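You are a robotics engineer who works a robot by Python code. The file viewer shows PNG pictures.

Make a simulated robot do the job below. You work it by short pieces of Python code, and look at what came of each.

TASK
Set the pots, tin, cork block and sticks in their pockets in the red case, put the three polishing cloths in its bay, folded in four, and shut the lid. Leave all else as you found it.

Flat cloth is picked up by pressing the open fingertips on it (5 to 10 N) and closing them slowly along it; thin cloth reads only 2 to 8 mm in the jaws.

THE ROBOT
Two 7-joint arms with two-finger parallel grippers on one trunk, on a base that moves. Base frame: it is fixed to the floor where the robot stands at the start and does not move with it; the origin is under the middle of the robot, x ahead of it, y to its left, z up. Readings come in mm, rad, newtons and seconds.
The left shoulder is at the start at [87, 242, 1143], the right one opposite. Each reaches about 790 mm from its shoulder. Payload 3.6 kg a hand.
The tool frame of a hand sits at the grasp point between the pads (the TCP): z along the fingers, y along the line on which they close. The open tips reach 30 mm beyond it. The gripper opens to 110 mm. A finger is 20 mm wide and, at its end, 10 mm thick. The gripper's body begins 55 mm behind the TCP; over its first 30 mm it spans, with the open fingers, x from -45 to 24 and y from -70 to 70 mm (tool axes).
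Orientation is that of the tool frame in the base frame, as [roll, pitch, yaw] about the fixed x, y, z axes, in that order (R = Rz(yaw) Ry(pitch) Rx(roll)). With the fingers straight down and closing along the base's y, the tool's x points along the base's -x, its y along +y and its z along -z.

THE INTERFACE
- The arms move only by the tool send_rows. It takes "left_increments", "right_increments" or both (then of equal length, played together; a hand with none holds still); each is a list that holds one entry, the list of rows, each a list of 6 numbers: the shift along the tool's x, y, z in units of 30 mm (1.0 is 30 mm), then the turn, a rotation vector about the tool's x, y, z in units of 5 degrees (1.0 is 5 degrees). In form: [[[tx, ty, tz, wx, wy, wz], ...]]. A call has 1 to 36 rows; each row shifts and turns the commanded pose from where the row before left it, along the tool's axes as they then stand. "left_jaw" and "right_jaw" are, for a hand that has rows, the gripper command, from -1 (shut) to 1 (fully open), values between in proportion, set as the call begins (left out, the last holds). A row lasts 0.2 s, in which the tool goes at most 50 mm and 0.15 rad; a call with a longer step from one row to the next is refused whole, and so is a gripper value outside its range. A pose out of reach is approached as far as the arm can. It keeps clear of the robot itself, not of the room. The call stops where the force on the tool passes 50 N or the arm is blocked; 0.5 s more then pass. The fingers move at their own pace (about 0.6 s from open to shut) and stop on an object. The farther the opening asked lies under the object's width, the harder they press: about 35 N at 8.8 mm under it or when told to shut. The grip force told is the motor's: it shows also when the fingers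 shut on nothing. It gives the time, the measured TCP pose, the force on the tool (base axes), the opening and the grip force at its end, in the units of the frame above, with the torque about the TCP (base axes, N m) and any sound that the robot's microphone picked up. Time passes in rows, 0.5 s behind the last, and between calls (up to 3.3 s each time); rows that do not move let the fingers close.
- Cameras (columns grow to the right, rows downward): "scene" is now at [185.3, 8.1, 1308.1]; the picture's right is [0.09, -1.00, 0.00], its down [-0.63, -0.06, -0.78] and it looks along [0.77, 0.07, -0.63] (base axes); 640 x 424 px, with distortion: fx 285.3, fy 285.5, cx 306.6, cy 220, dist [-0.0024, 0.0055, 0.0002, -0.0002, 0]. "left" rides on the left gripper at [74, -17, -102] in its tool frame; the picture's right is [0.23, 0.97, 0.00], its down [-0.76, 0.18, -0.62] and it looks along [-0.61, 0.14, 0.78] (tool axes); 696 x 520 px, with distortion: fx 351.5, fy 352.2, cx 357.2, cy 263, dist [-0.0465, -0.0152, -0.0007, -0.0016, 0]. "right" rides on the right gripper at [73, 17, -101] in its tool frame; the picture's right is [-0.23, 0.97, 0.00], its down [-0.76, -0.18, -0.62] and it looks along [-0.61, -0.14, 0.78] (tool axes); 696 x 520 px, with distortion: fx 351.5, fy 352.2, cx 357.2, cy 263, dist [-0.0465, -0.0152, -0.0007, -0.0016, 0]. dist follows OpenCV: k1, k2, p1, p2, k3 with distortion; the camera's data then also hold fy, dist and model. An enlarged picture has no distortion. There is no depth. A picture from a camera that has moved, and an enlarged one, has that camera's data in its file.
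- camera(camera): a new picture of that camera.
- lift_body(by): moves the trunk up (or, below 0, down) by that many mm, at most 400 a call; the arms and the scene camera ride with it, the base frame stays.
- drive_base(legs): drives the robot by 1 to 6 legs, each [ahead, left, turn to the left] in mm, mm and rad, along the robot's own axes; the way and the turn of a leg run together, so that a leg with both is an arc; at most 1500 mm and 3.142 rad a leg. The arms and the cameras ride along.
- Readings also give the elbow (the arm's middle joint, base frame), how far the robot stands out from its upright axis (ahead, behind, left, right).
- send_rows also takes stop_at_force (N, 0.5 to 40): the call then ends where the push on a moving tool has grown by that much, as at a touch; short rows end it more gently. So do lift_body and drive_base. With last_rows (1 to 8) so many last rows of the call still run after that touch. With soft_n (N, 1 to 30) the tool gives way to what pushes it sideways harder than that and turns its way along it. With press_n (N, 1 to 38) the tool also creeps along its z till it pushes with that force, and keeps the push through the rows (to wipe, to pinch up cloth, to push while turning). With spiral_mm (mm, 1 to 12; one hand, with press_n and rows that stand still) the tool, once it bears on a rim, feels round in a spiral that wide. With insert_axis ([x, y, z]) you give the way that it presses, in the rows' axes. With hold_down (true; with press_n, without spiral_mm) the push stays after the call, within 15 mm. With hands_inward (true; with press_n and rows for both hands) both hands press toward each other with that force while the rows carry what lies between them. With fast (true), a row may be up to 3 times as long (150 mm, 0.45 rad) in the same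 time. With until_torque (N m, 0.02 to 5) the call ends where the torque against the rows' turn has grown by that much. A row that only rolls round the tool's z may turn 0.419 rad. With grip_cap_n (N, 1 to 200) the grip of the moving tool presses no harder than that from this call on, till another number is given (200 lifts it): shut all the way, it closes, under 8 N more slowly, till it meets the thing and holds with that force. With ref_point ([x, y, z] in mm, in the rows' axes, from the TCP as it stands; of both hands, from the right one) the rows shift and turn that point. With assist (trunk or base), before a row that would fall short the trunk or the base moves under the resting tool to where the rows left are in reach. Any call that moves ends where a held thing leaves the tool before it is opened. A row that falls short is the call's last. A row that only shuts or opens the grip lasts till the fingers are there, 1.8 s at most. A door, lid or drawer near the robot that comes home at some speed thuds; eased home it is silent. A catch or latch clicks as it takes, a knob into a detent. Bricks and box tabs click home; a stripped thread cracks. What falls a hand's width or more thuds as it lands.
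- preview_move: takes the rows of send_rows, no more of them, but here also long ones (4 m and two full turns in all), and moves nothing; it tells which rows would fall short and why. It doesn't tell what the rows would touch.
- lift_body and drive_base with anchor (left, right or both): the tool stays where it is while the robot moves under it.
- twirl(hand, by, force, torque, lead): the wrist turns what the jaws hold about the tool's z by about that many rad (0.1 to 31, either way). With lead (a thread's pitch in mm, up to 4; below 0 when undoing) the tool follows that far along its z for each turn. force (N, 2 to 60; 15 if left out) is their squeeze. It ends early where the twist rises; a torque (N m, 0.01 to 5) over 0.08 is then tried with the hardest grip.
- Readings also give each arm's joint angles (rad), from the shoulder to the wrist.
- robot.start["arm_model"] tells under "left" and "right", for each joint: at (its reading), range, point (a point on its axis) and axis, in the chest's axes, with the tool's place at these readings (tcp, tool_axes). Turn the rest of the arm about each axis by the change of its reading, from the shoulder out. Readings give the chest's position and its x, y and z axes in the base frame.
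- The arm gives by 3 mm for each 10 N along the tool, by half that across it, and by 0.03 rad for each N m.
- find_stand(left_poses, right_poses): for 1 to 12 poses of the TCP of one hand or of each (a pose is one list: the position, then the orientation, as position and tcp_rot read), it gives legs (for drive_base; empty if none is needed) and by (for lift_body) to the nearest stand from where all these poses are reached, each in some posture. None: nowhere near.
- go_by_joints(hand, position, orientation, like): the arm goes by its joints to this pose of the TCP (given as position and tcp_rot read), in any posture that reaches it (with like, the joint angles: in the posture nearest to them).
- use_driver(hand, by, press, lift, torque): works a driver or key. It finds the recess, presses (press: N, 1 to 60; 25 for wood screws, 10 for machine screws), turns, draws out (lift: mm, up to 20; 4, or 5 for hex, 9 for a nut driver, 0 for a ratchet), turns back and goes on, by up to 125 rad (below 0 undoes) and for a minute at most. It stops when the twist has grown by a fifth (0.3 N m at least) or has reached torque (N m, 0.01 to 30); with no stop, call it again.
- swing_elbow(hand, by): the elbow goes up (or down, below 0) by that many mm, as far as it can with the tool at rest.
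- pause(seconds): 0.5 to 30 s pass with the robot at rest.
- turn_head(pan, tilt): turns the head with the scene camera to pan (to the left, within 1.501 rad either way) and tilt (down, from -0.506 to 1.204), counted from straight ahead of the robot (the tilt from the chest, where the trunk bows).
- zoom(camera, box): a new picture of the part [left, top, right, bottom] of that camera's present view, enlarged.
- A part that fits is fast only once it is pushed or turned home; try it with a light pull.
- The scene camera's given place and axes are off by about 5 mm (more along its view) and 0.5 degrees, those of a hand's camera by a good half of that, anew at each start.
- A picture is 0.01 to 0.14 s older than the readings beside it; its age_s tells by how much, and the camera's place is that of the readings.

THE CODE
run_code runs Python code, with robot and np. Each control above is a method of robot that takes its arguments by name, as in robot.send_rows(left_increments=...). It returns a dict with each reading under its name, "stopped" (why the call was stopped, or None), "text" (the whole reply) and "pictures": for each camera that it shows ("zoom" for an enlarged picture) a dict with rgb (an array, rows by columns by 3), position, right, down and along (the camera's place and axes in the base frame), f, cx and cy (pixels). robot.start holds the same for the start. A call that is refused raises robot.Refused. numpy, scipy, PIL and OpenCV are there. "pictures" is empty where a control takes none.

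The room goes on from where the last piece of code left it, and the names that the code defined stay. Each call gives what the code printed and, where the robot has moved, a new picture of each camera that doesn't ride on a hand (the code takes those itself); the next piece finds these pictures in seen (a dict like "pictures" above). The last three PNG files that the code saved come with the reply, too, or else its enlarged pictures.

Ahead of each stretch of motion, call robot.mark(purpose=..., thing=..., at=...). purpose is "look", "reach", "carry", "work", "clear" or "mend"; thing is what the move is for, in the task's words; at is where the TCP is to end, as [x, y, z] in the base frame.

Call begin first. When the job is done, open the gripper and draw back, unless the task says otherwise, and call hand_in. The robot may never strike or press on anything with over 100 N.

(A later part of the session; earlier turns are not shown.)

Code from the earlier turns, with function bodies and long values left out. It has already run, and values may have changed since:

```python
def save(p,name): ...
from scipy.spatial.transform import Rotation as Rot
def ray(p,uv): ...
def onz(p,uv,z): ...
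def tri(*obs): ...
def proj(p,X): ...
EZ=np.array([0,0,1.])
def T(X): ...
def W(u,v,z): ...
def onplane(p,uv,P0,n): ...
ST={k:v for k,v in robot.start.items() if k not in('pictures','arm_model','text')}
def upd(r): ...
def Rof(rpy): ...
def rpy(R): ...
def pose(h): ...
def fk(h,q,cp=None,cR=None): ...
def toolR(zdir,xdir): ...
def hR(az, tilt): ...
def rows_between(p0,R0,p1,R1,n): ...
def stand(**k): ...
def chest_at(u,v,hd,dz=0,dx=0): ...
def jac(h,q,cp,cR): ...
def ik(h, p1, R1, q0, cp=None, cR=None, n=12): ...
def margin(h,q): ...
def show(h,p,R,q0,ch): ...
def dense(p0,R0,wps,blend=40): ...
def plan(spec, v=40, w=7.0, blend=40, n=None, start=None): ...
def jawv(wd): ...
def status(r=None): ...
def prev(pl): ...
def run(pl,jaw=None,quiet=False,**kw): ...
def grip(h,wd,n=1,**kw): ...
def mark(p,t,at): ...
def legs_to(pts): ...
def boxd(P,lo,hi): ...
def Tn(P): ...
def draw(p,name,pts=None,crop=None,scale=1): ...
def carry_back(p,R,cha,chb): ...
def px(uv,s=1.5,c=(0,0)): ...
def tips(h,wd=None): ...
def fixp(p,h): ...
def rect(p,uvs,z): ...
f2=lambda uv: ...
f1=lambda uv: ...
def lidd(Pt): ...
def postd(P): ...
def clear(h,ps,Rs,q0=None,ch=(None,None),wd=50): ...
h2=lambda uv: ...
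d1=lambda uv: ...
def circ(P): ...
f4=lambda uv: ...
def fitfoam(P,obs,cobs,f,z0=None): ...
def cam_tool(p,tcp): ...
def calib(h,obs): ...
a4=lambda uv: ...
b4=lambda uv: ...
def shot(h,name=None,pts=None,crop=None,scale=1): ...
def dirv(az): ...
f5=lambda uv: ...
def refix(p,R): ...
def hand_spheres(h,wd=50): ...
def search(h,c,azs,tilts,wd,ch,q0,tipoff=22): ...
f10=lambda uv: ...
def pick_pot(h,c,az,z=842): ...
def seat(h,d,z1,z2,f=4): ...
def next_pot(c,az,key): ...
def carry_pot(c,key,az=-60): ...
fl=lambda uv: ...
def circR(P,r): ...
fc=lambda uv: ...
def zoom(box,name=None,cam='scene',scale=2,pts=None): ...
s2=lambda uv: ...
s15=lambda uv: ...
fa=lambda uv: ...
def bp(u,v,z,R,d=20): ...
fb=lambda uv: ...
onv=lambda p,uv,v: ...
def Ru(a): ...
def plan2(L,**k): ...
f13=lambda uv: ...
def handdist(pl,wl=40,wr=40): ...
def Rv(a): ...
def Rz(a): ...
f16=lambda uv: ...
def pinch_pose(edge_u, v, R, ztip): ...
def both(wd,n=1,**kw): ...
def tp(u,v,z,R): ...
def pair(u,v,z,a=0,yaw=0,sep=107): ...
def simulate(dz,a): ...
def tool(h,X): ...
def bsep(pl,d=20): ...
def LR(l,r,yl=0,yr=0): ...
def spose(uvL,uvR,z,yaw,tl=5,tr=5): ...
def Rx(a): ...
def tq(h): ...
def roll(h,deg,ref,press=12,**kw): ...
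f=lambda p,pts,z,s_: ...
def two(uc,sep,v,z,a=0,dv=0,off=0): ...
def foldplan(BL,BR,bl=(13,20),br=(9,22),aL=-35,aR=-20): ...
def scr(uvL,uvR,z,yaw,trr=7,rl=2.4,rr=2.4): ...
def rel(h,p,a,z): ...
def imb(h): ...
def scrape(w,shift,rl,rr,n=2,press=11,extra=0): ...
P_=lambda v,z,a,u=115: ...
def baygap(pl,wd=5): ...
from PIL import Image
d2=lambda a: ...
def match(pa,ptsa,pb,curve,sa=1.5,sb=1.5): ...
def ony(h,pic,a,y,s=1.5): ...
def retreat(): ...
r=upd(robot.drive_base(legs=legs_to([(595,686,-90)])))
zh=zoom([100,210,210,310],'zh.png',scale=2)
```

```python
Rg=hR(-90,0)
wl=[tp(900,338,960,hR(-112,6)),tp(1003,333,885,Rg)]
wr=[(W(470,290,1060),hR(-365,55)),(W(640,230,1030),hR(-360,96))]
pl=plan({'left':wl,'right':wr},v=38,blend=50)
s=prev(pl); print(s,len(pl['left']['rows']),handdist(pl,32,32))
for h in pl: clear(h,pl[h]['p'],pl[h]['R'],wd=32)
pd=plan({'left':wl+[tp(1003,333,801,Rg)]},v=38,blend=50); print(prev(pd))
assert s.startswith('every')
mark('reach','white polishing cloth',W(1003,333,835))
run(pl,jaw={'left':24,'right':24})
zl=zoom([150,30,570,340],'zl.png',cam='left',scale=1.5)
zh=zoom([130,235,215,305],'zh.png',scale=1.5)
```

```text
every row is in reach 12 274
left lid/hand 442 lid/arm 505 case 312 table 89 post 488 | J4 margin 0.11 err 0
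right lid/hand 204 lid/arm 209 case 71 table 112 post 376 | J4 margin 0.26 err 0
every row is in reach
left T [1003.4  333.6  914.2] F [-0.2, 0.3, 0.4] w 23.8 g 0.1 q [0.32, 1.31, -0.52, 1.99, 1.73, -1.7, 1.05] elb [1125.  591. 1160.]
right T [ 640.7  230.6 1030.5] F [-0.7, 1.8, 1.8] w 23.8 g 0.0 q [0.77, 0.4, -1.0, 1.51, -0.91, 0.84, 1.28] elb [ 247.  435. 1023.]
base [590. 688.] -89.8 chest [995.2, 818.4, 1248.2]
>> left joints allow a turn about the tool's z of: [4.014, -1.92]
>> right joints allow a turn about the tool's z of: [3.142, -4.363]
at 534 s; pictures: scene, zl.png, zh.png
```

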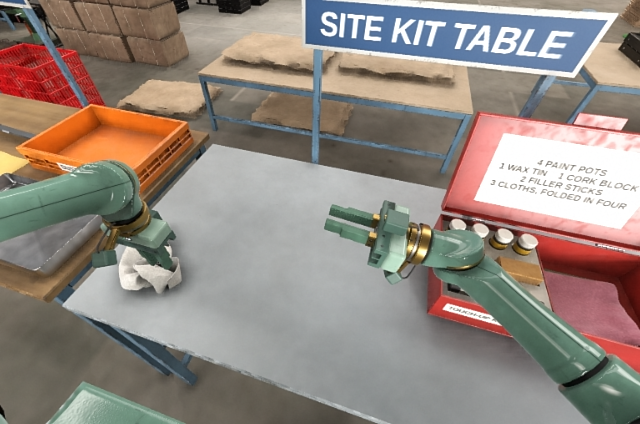

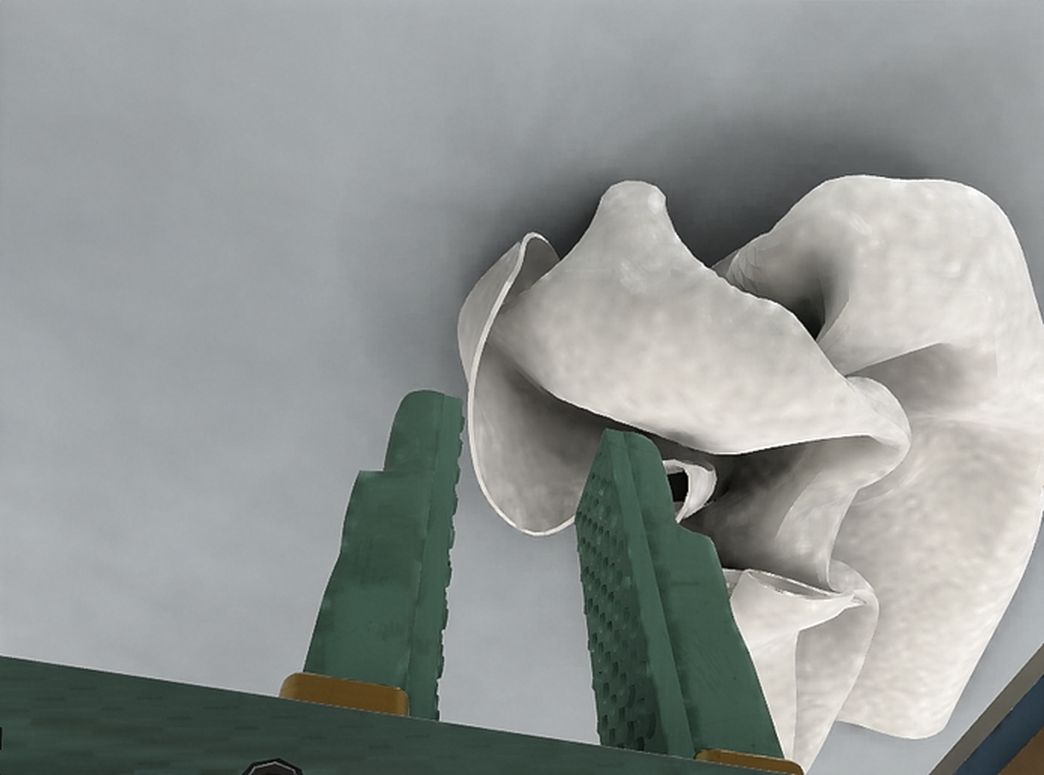

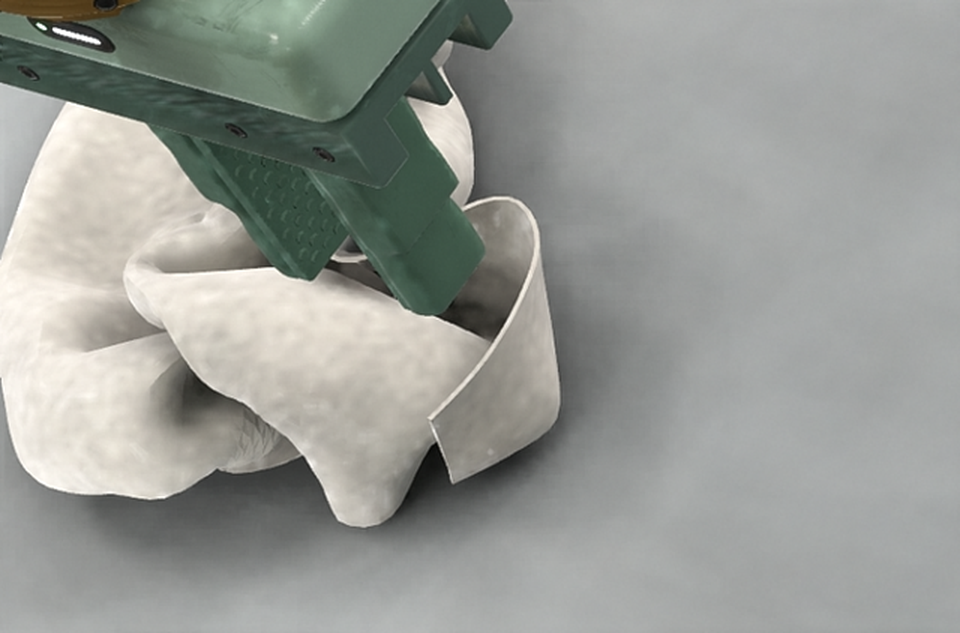

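```python
C,e=tri((zh,px((430,418))),(zl,px((517,270)))); print('corner',T(C).round(1),e)
X,e=tri((zh,px((452,482))),(zl,px((527,235)))); print('foot',T(X).round(1),e)
for X,e in match(zh,[(462,388),(497,338),(528,280),(537,235)],zl,[(517,270),(497,310),(478,355),(470,400),(473,460),(495,510),(535,533)]): print('top',T(X).round(1),e)
for X,e in match(zh,[(485,341),(440,316),(380,290),(320,270)],zl,[(487,340),(520,372),(560,400),(620,425),(700,450)]): print('ridge',T(X).round(1),e)
X,e=tri((zh,px((362,524))),(zl,px((632,182)))); print('nose',T(X).round(1),e)
for X,e in match(zh,[(432,445),(410,485)],zl,[(497,312),(530,287),(565,255),(590,220),(605,190)]): print('side',T(X).round(1),e)
print('head fingertip',[tool('left',onz(zh,px(a),T(pose('left')[0])[2]-30)) for a in [(437,314),(310,278)]])
```

```text
corner [999.5 349.6 835.3] [0.8, 0.8]
foot [1002.2  351.5  808.1] [1.0, 1.0]
top [997.  339.4 835.6] [0.0, 0.0]
top [995.4 325.7 838.1] [0.1, 0.1]
top [998.4 308.4 837.4] [0.0, 0.0]
top [1004.6  295.8  836.6] [0.1, 0.1]
ridge [1011.2  319.3  818.6] [0.0, 0.0]
ridge [1017.6  321.7  831.4] [0.0, 0.0]
ridge [1028.1  324.7  843. ] [0.0, 0.0]
ridge [1035.9  329.7  856.1] [0.0, 0.0]
nose [1025.   365.   795.7] [0.1, 0.1]
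side [1009.7  347.   813.3] [0.0, 0.0]
side [1016.1  354.1  801.7] [0.1, 0.1]
head fingertip [array([  9.7, -22.8,  30. ]), array([10.4, 11.2, 30. ])]
at 534 s; pictures: none, as the robot has not moved
```

```python
Rg=hR(-97,15)
g=bp(995.5,336,826,Rg)
pl=plan({'left':[(g[0]-Rg[:,2]*35,Rg),g]},v=22,blend=15)
s=prev(pl); print(s,len(pl['left']['rows'])); clear('left',pl['left']['p'],pl['left']['R'],wd=17); assert s.startswith('every')
mark('reach','white polishing cloth',g[0])
run(pl,jaw={'left':17})
zl=zoom([240,80,480,280],'zl.png',cam='left',scale=1.5)
zh=zoom([140,245,205,300],'zh.png',scale=1.5)
```

```text
every row is in reach 5
left lid/hand 600 lid/arm 631 case 507 table 19 post 555 | J4 margin 0.42 err 0
left T [995.4 341.  845.5] F [-0.8, 0.2, 0.5] w 16.8 g 0.0 q [0.01, 1.32, -0.51, 2.01, 1.22, -1.11, 0.85] elb [1127.  618. 1155.]
right T [ 640.4  230.7 1030.5] F [-0.7, 1.8, 1.1] w 23.8 g 0.1 q [0.77, 0.4, -1.0, 1.51, -0.91, 0.83, 1.28] elb [ 247.  435. 1024.]
base [590. 688.] -89.8 chest [995.3, 818.3, 1248.2]
>> left joints allow a turn about the tool's z of: [3.84, -2.269]
at 536 s; pictures: scene, zl.png, zh.png
```

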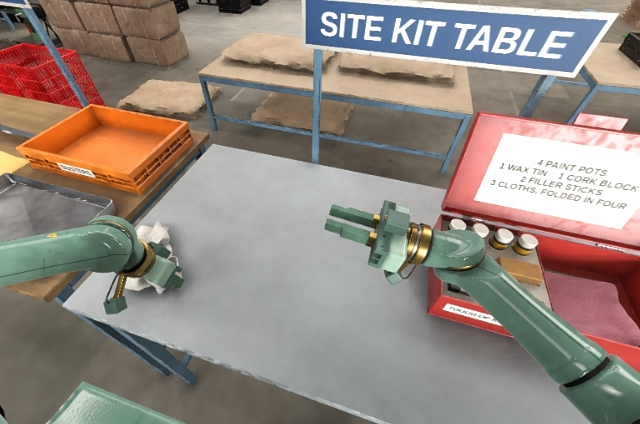

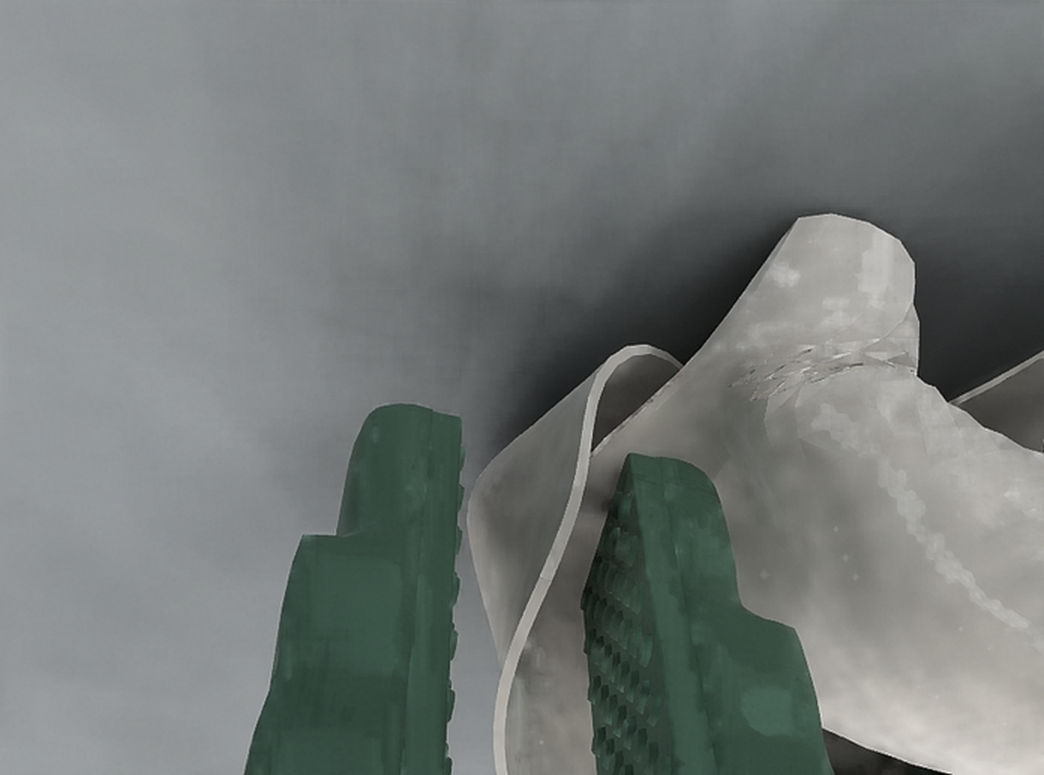

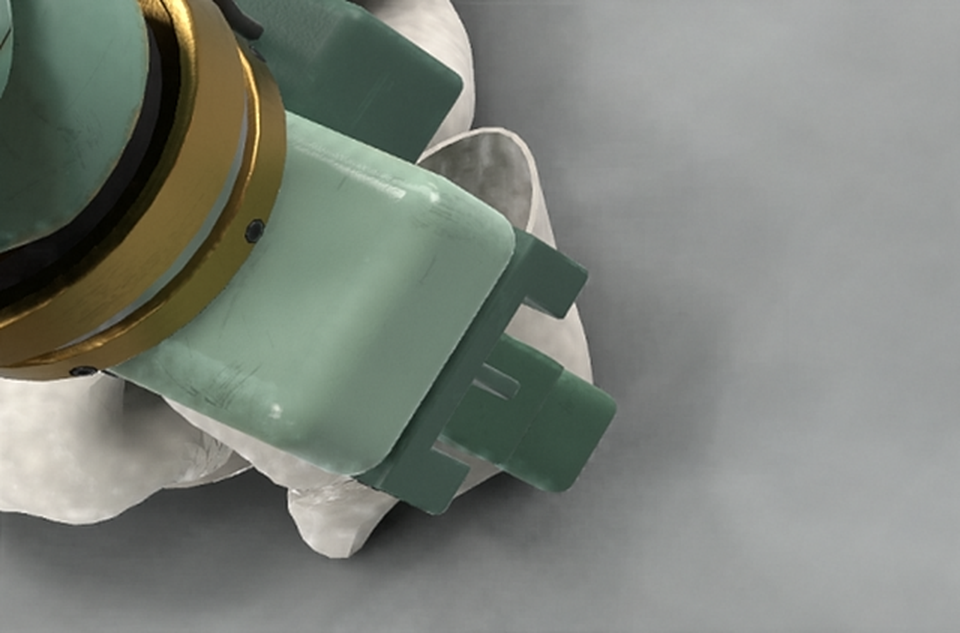

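```python
print([tool('left',ony('left',zl,(547,578),y)) for y in (0,1.5,3)], tool('left',C))
r=upd(robot.send_rows(left_increments=[[[0]*6]*4],left_jaw=-1,grip_cap_n=25))
print(ST['left_gripper_width'],ST['left_finger_force'])
zl=zoom([240,80,480,280],'zl.png',cam='left',scale=1.5)
```

```text
[array([11.5,  0. , -2. ]), array([6.3, 1.5, 6.3]), array([ 1.2,  3. , 14.6])] [11.3  3.1  7.6]
2.0 21.1
at 537 s; pictures: scene, zl.png
```

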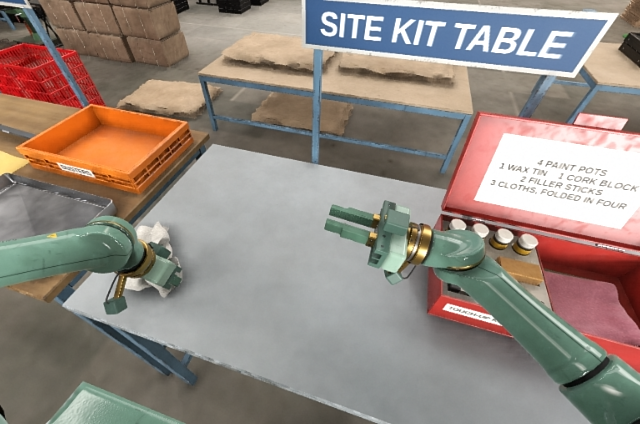

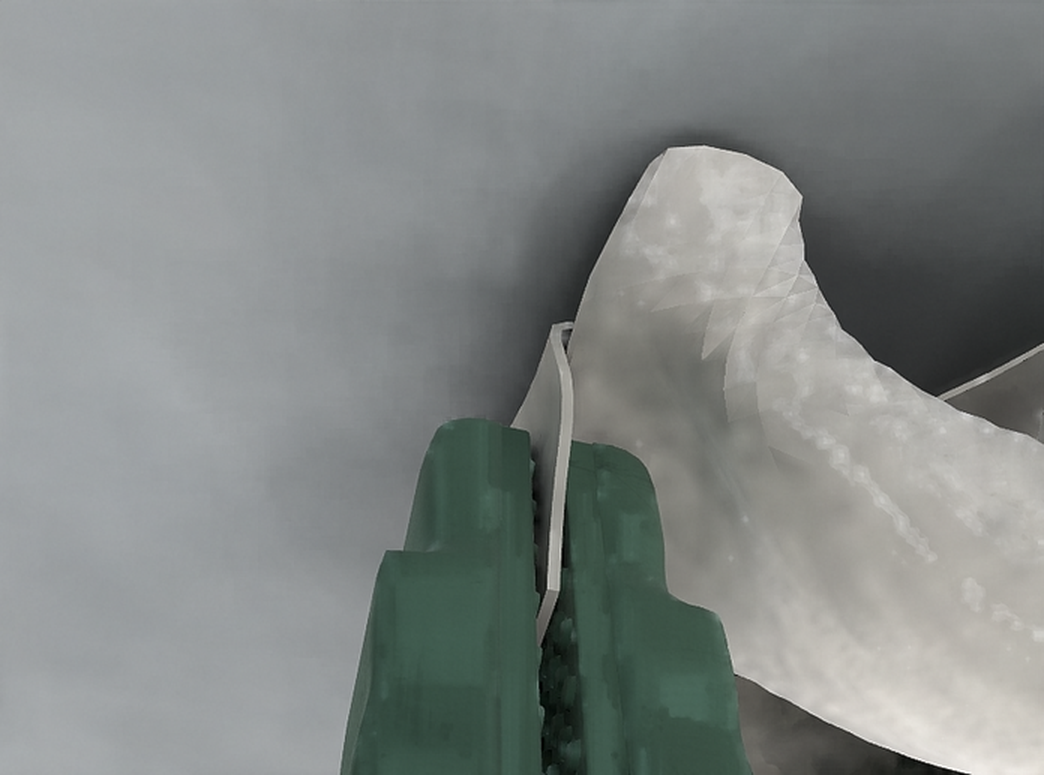

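```python
print(tool('left',ony('left',zl,(553,591),0.3)))
wl=[(W(1000,325,1000),hR(-105,15)),(W(955,285,1185),hR(-130,12))]
pl=plan({'left':wl},v=36,blend=60)
s=prev(pl); print(s,len(pl['left']['rows'])); clear('left',pl['left']['p'],pl['left']['R'],wd=5); assert s.startswith('every')
mark('carry','white polishing cloth',W(873,243,1266))
run(pl)
zh=zoom([90,70,350,330],'zh.png',scale=2)
zl=zoom([130,0,590,340],'zl.png',cam='left',scale=1.5)
```

```text
[12.   0.3 -4.2]
every row is in reach 11
left lid/hand 604 lid/arm 647 case 506 table 19 post 514 | J4 margin 0.32 err 0
left T [ 955.3  284.4 1185.8] F [-0.9, 0.5, -0.5] w 2.0 g 21.3 q [-0.11, 2.05, 0.33, 1.99, 2.51, -1.5, 0.25] elb [1100.  578. 1390.]
right T [ 640.5  230.5 1030.3] F [-0.5, 1.9, 1.3] w 23.8 g 0.2 q [0.77, 0.4, -1.0, 1.51, -0.91, 0.83, 1.28] elb [ 247.  435. 1024.]
base [590. 688.] -89.8 chest [995.4, 818.2, 1248.5]
>> left joints allow a turn about the tool's z of: [3.491, -3.316]
at 541 s; pictures: scene, zh.png, zl.png
```

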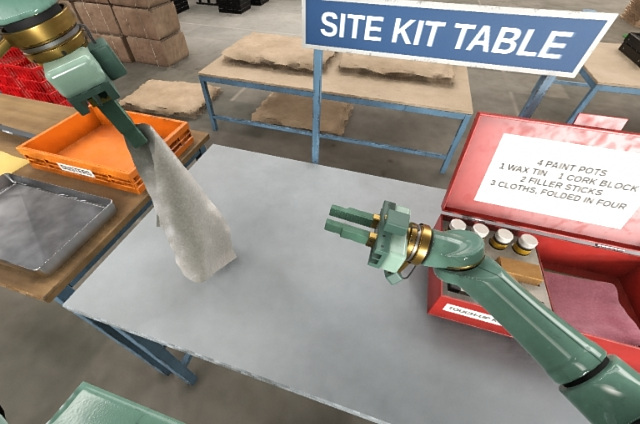

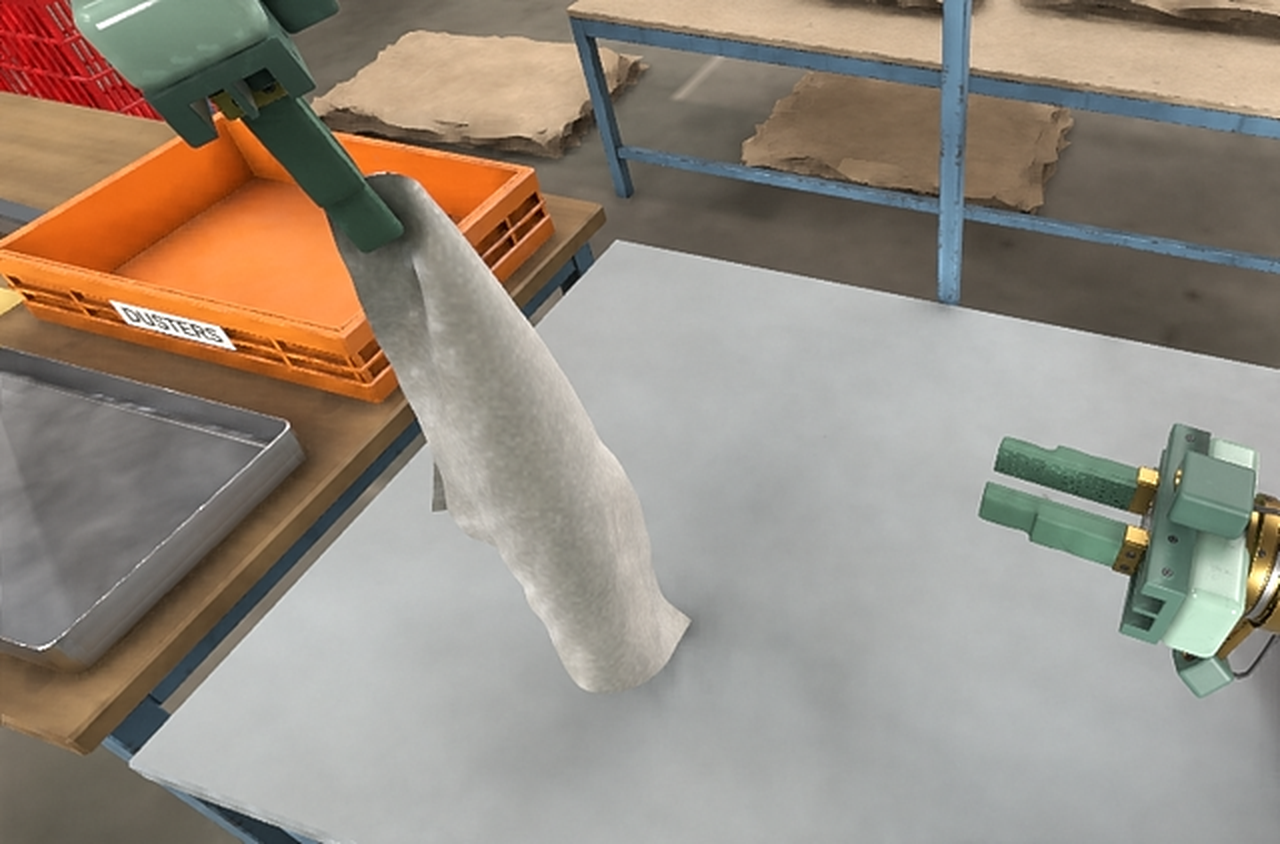

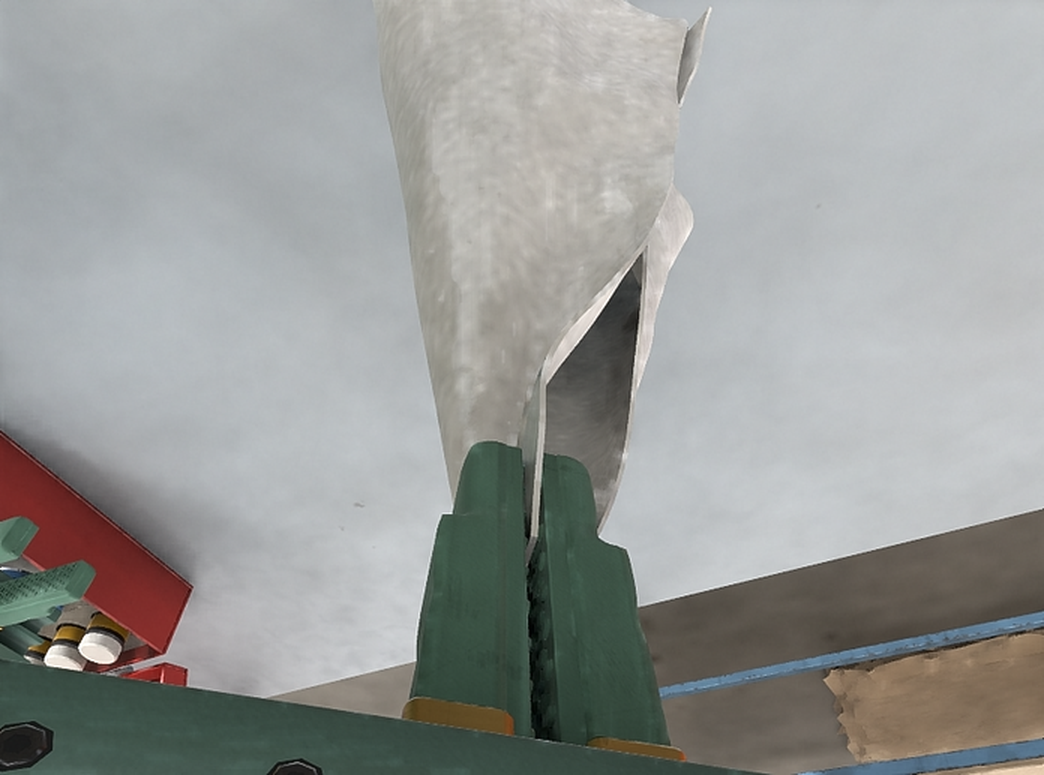

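```python
zl=zoom([330,0,490,150],'zl.png',cam='left',scale=1.5)
zlf=dict(robot.camera(camera='left')['pictures']['left'])
Image.fromarray(zlf['rgb']).save('lf.png')
zh=zoom([135,185,255,295],'zh.png',scale=1.5)
```

```text
at 544 s; pictures: zl.png, lf.png, zh.png
```

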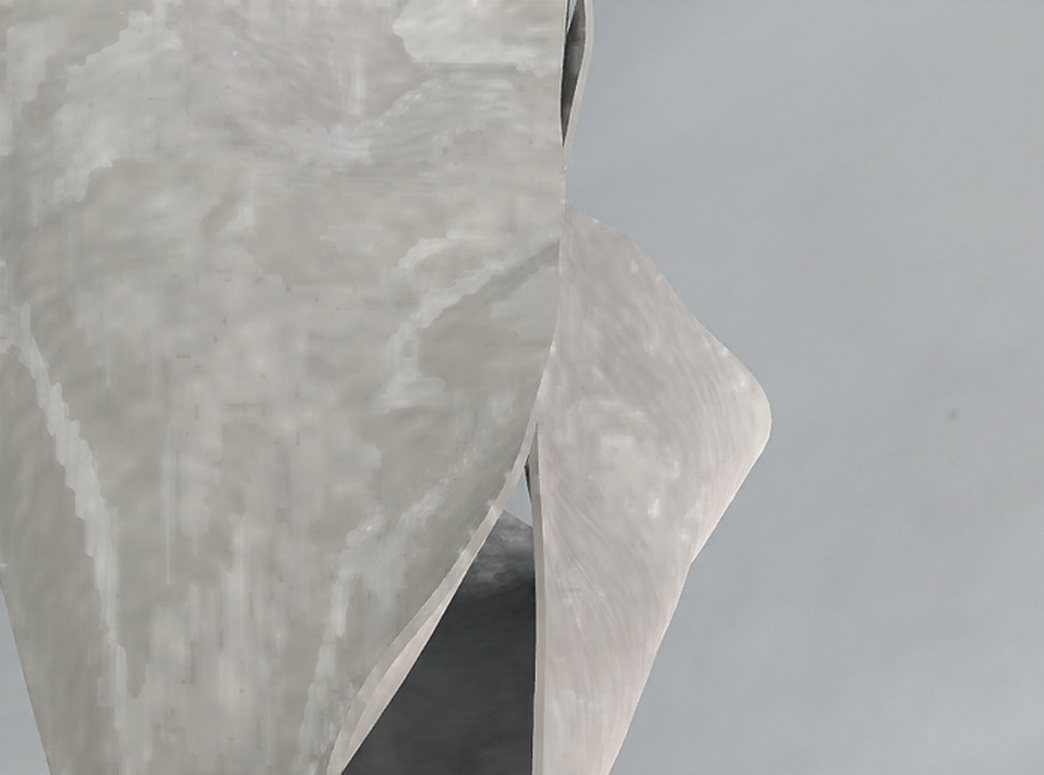

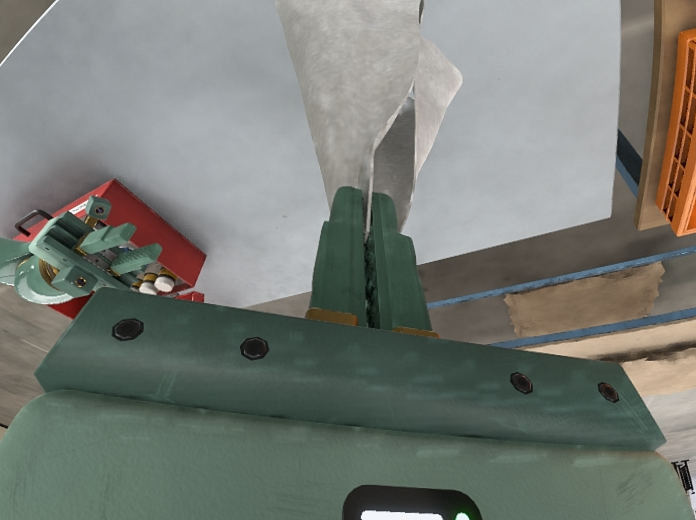

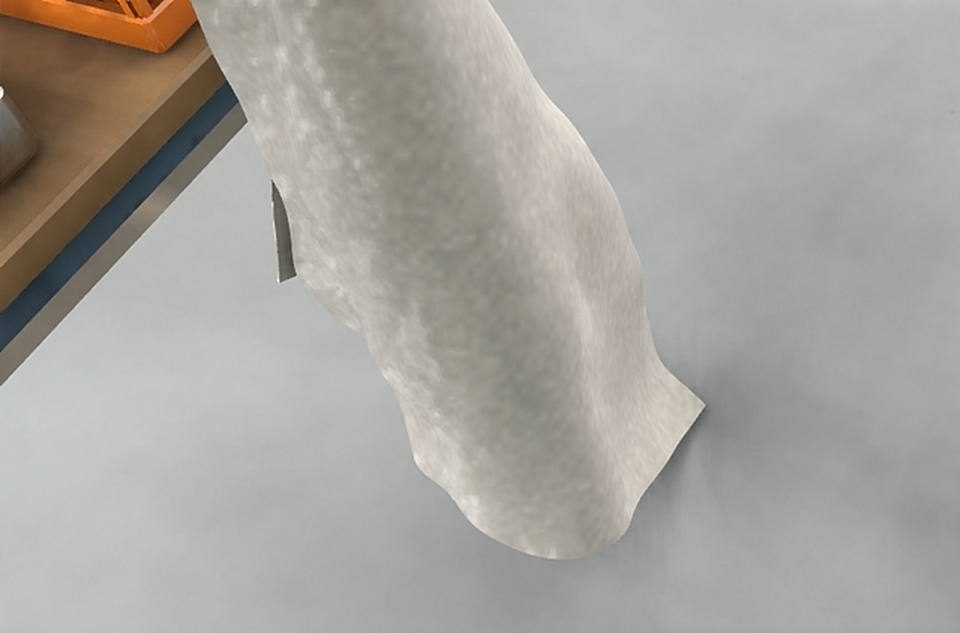

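```python
wl=[(W(930,268,1235),hR(-190,8)),(W(900,255,1260),hR(-260,5)),(W(873,243,1268),hR(-330,5))]
pl=plan({'left':wl},v=30,w=8,blend=20)
s=prev(pl); print(s,len(pl['left']['rows'])); clear('left',pl['left']['p'],pl['left']['R'],wd=5)
if s.startswith('every'):
    run(pl)
    robot.pause(seconds=1.0)
    zh=zoom([150,60,410,330],'zh.png',scale=2)
    zr=zoom([100,0,600,380],'zr.png',cam='right',scale=1.5)
    zl=zoom([130,0,590,340],'zl.png',cam='left',scale=1.5)
```

```text
left hand would fall short: row 13, 14, 15, 16, 18, 20 (row 13: joint 5 at its end (1 is at the shoulder); short by 6.0 mm and 0.14 rad; another posture of the arm reaches the last pose; with assist the robot looks for a place from which the rows are in reach) 27
left lid/hand 491 lid/arm 575 case 557 table 359 post 360 | J5 margin -0.06 err 0
at 544 s; pictures: scene
```

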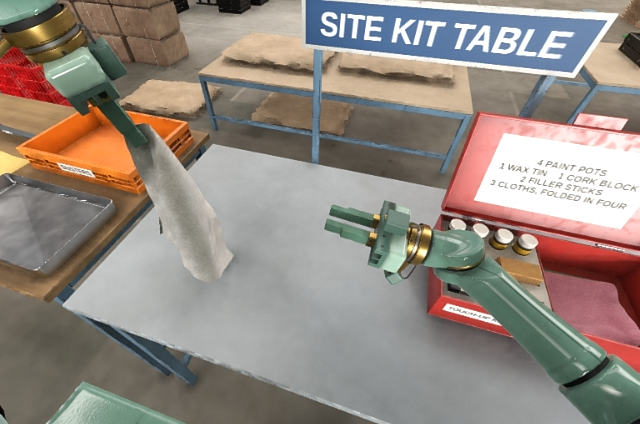

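```python
def lean(az,laz,t):
    ax=np.cross(-EZ,dirv(laz)); return Rot.from_rotvec(ax*np.radians(t)).as_matrix()@hR(az,0)
print(np.round(lean(-130,-130,12)-hR(-130,12),3).max())
res={}
for nm,end,laz,t in [('a',(873,243,1240),-130,12),('b',(873,243,1240),-90,12),('c',(873,243,1240),-60,10),('d',(900,250,1240),-130,5),('e',(873,243,1268),-90,15),('f',(873,243,1240),-180,12)]:
    p0=T(pose('left')[0]); wl=[(W(*(p0+(np.array(end)-p0)*k)),lean(az,-130+(laz+130)*k,12+(t-12)*k)) for k,az in [(.45,-190),(.8,-260),(1,-330)]]
    pl=plan({'left':wl},v=30,w=8,blend=20); res[nm]=pl
    print(nm,prev(pl)[:150]); q=clear('left',pl['left']['p'],pl['left']['R'],wd=5); print(np.round(q,2))
```

```text
0.0
a every row is in reach
left lid/hand 517 lid/arm 606 case 536 table 359 post 390 | J7 margin 0.21 err 0
[-0.77  2.12  1.25  1.84  2.57 -1.88 -2.79]
b every row is in reach
left lid/hand 506 lid/arm 594 case 538 table 359 post 390 | J7 margin 0.29 err 0
[-0.73  2.16  1.22  1.9   2.5  -1.92 -2.71]
c every row is in reach
left lid/hand 491 lid/arm 577 case 539 table 359 post 380 | J5 margin 0.30 err 0
[-0.74  2.22  1.22  1.86  2.56 -2.03 -2.64]
d every row is in reach
left lid/hand 523 lid/arm 611 case 559 table 359 post 392 | J5 margin 0.18 err 0
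[-0.76  2.12  1.23  1.78  2.68 -2.07 -2.75]
e every row is in reach
left lid/hand 524 lid/arm 612 case 555 table 359 post 396 | J7 margin 0.30 err 0
[-0.68  2.17  1.24  1.88  2.52 -1.95 -2.7 ]
f every row is in reach
left lid/hand 511 lid/arm 600 case 535 table 359 post 377 | J5 margin 0.09 err 0
[-0.84  2.16  1.29  1.71  2.77 -2.01 -2.79]
at 544 s; pictures: scene
```

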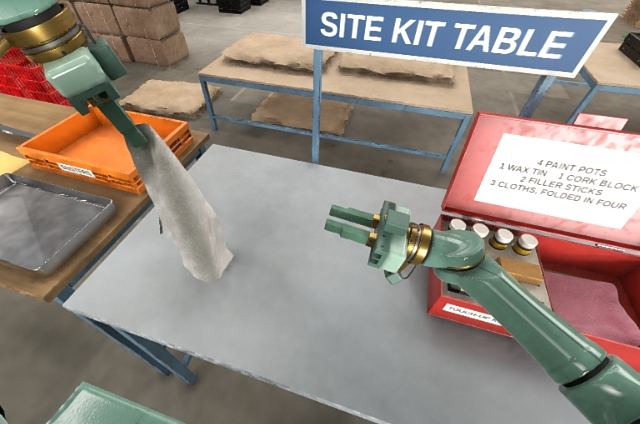

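```python
run(res['e'])
robot.pause(seconds=0.8)
zh=zoom([150,60,410,330],'zh.png',scale=2)
zr=zoom([100,0,600,380],'zr.png',cam='right',scale=1.5)
zl=zoom([130,0,590,340],'zl.png',cam='left',scale=1.5)
```

```text
left T [ 872.6  243.6 1267.8] F [-0.4, 0.3, -0.3] w 2.0 g 20.7 q [-0.68, 2.16, 1.24, 1.89, 2.51, -1.95, -2.69] elb [1071.  491. 1382.]
right T [ 640.7  230.6 1030.3] F [-0.6, 1.9, 1.0] w 23.8 g 0.1 q [0.76, 0.4, -1.0, 1.5, -0.91, 0.84, 1.27] elb [ 247.  435. 1025.]
base [590. 688.] -89.8 chest [995.6, 819.0, 1250.2]
>> left joints allow a turn about the tool's z of: [0.524, -6.283]
at 552 s; pictures: scene, zh.png, zr.png, zl.png
```

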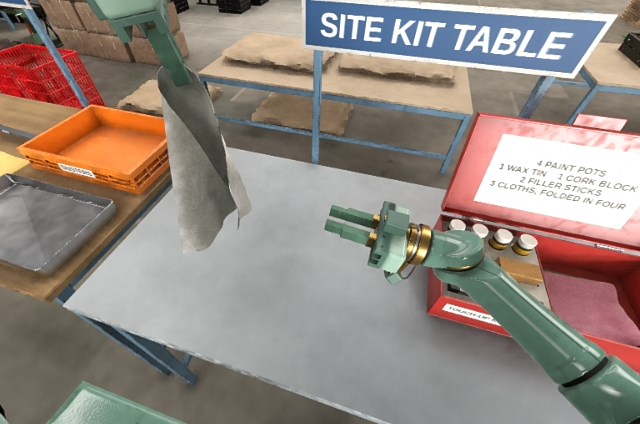

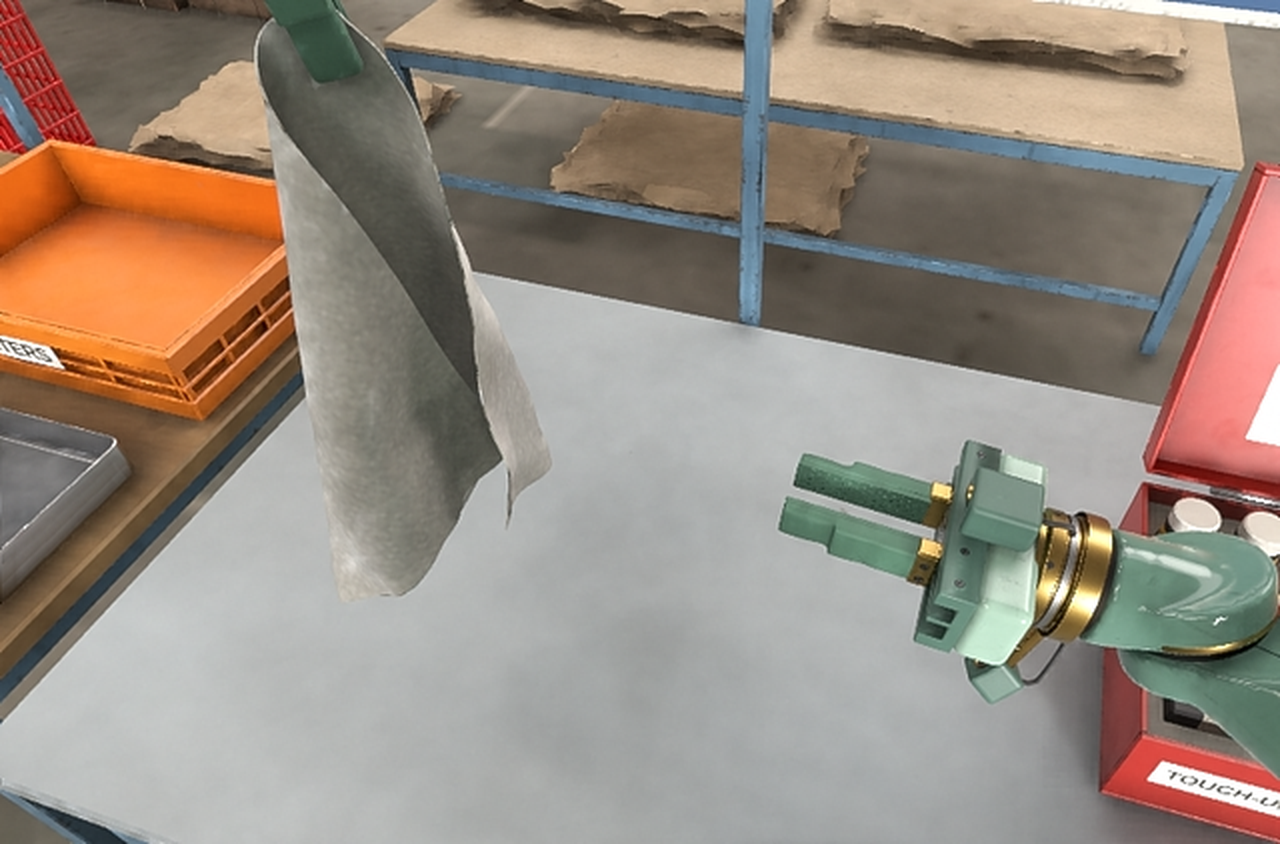

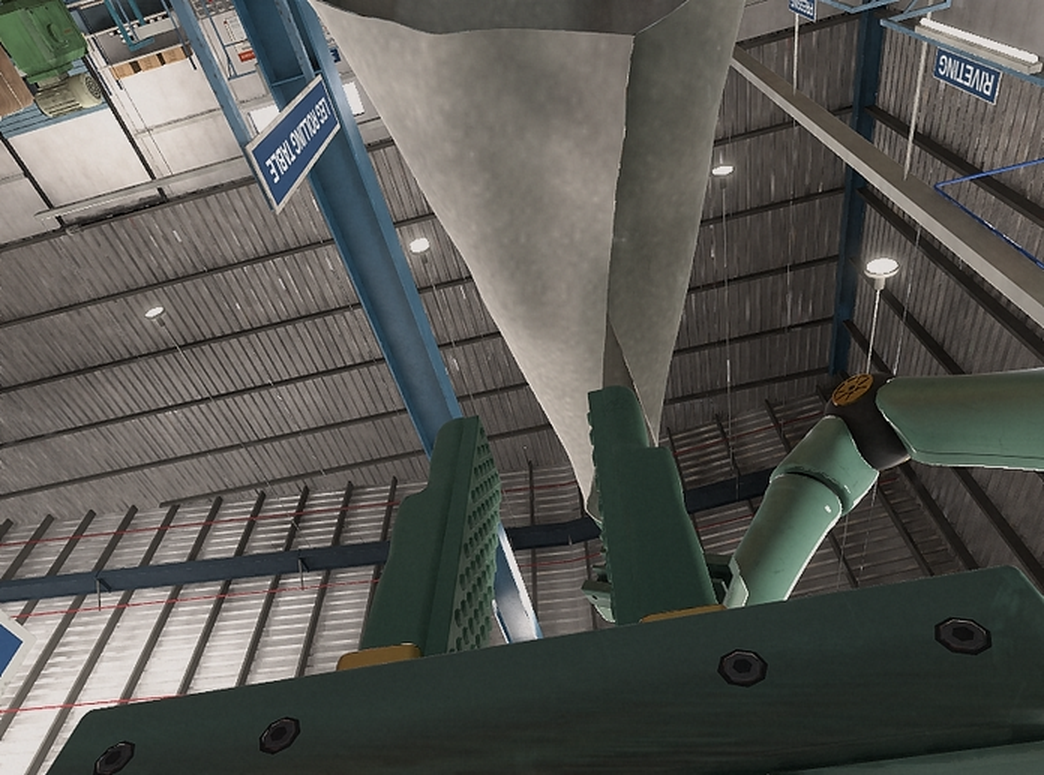

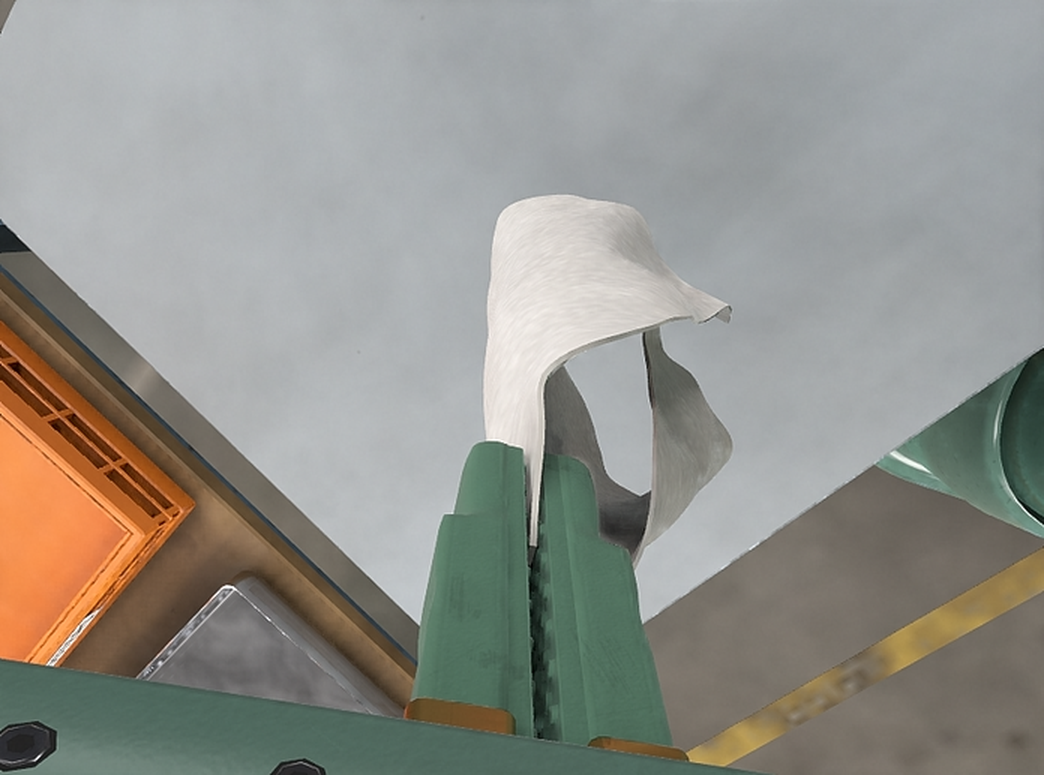

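```python
zh=zoom([195,160,285,240],'zh.png',scale=1.5)
zr=zoom([230,0,470,150],'zr.png',cam='right',scale=1.5)
zl=zoom([320,70,470,200],'zl.png',cam='left',scale=1.5)
```

```text
at 554 s; pictures: zh.png, zr.png, zl.png
```

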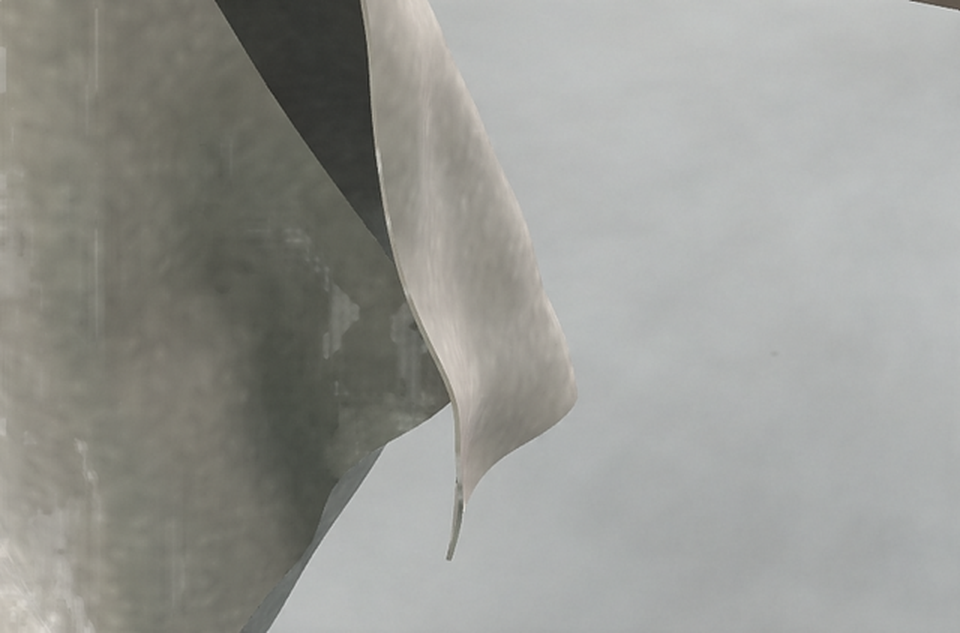

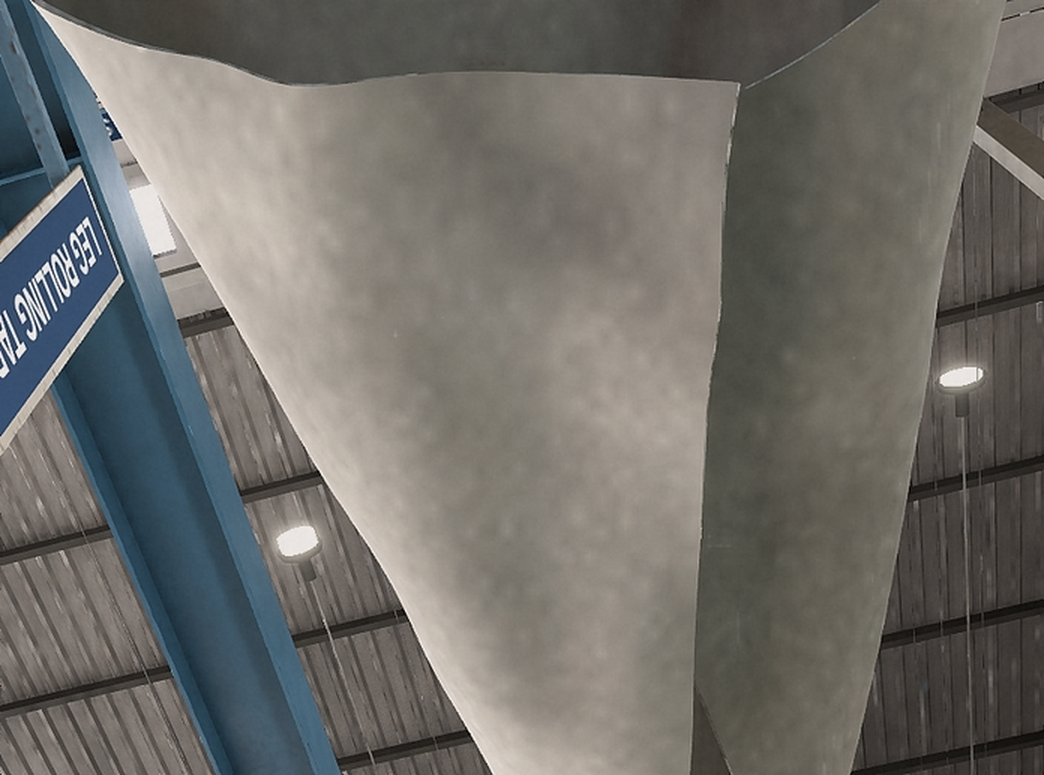

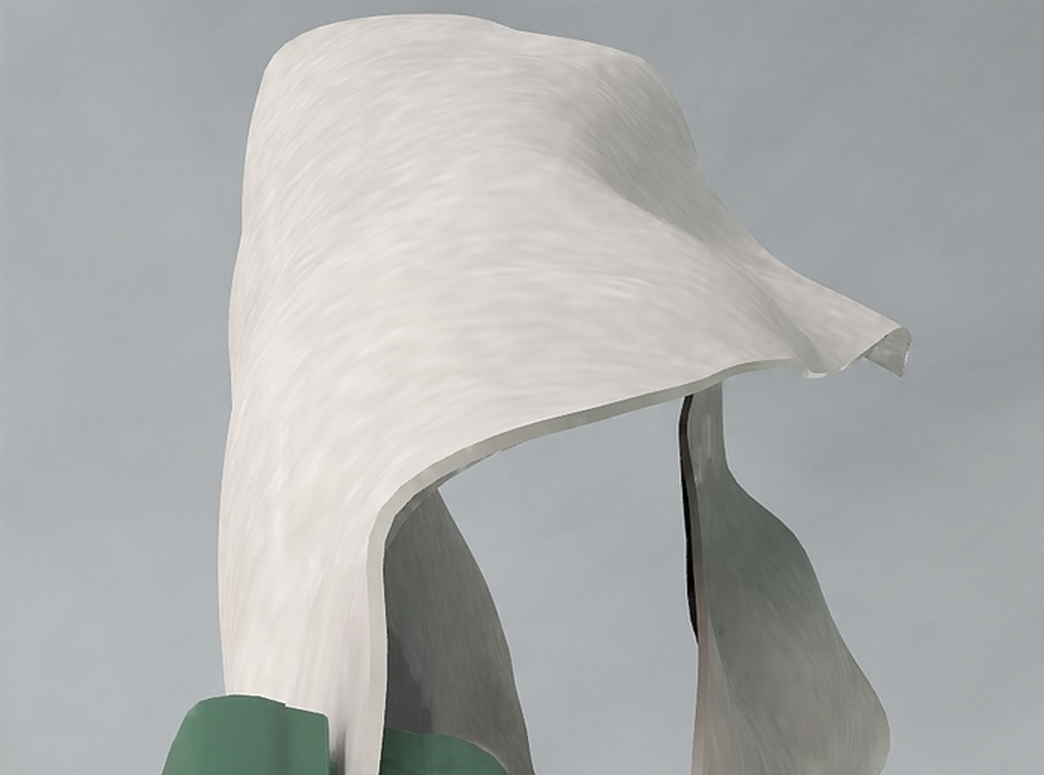

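```python
D,e=tri((zh,px((449,560))),(zr,px((739,83))),(zl,px((902,377)))); print('D',T(D).round(1),e,np.linalg.norm(D-(pose('left')[0]+pose('left')[1][:,2]*20)).round())
for X,e in match(zh,[(457,480),(453,400),(405,290),(378,150)],zr,[(739,83),(722,200),(712,370),(700,560),(692,774)]): print('up',T(X).round(1),e,(T(X)-T(D)).round())
for X,e in match(zh,[(470,498),(500,460),(545,432),(576,402)],zr,[(739,83),(620,76),(480,71),(300,86),(215,60),(130,45),(35,3)]): print('low',T(X).round(1),e,(T(X)-T(D)).round())
for X,e in match(zh,[(448,405),(415,427),(386,444)],zr,[(742,88),(800,57),(880,2)]): print('B low',T(X).round(1),e,(T(X)-T(D)).round())
```

```text
D [834.9 275.7 986.9] [2.2, 1.1, 2.2] 267.0
up [ 834.4  268.4 1009. ] [0.1, 0.1] [-1. -7. 22.]
up [ 833.4  263.4 1031.1] [0.2, 0.2] [ -2. -12.  44.]
up [ 841.6  258.5 1058.7] [0.2, 0.2] [  7. -17.  72.]
up [ 843.6  252.2 1092.5] [0.2, 0.2] [  9. -24. 106.]
low [845.  251.4 980.5] [0.1, 0.1] [ 10. -24.  -6.]
low [846.  234.6 976.2] [0.1, 0.1] [ 11. -41. -11.]
low [840.9 220.2 973.3] [0.1, 0.1] [  6. -55. -14.]
low [838.9 206.9 971.1] [0.2, 0.2] [  4. -69. -16.]
B low [846.6 262.7 999.4] [17.8, 17.8] [ 12. -13.  13.]
B low [852.9 265.9 998.1] [14.3, 14.3] [ 18. -10.  11.]
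B low [858.5 268.6 997.1] [11.5, 11.5] [24. -7. 10.]
at 554 s; pictures: none, as the robot has not moved
```

```python
G=pose('left')[0]+pose('left')[1][:,2]*20
wl=[(G-lean(az,-90,15)[:,2]*20,lean(az,-90,15)) for az in(-295,-260)]
wr=[tp(770,220,1000,hR(-365,96))]
pl=plan({'left':wl,'right':wr},v=30,w=7,blend=5)
s=prev(pl); print(s,len(pl['left']['rows']),handdist(pl,5,24))
for h in pl: clear(h,pl[h]['p'],pl[h]['R'],wd=24)
if s.startswith('every'):
    mark('reach','white polishing cloth',W(815,215,997))
    run(pl)
    robot.pause(seconds=0.8)
    zh=zoom([200,150,320,260],'zh.png',scale=1.5)
    zr=zoom([200,0,520,240],'zr.png',cam='right',scale=1.5)
    zl=zoom([270,20,500,230],'zl.png',cam='left',scale=1.5)
```

```text
every row is in reach 11 248
left lid/hand 524 lid/arm 612 case 548 table 438 post 392 | J7 margin 0.31 err 0
right lid/hand 205 lid/arm 210 case 69 table 79 post 377 | J2 margin 0.51 err 0
left T [ 872.5  243.5 1268.3] F [-0.4, 0.2, -0.3] w 2.0 g 20.9 q [-0.46, 2.23, 0.95, 1.88, 2.53, -1.75, -1.63] elb [1060.  511. 1416.]
right T [740.1 221.9 997.5] F [-0.7, 1.8, 1.1] w 23.8 g 0.0 q [0.75, 0.11, -1.03, 1.26, -0.92, 0.69, 1.19] elb [ 337.  431. 1007.]
base [590. 688.] -89.8 chest [995.3, 818.4, 1248.4]
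>> left joints allow a turn about the tool's z of: [1.745, -5.061]
>> right joints allow a turn about the tool's z of: [3.142, -4.189]
at 558 s; pictures: scene, zh.png, zr.png, zl.png
```

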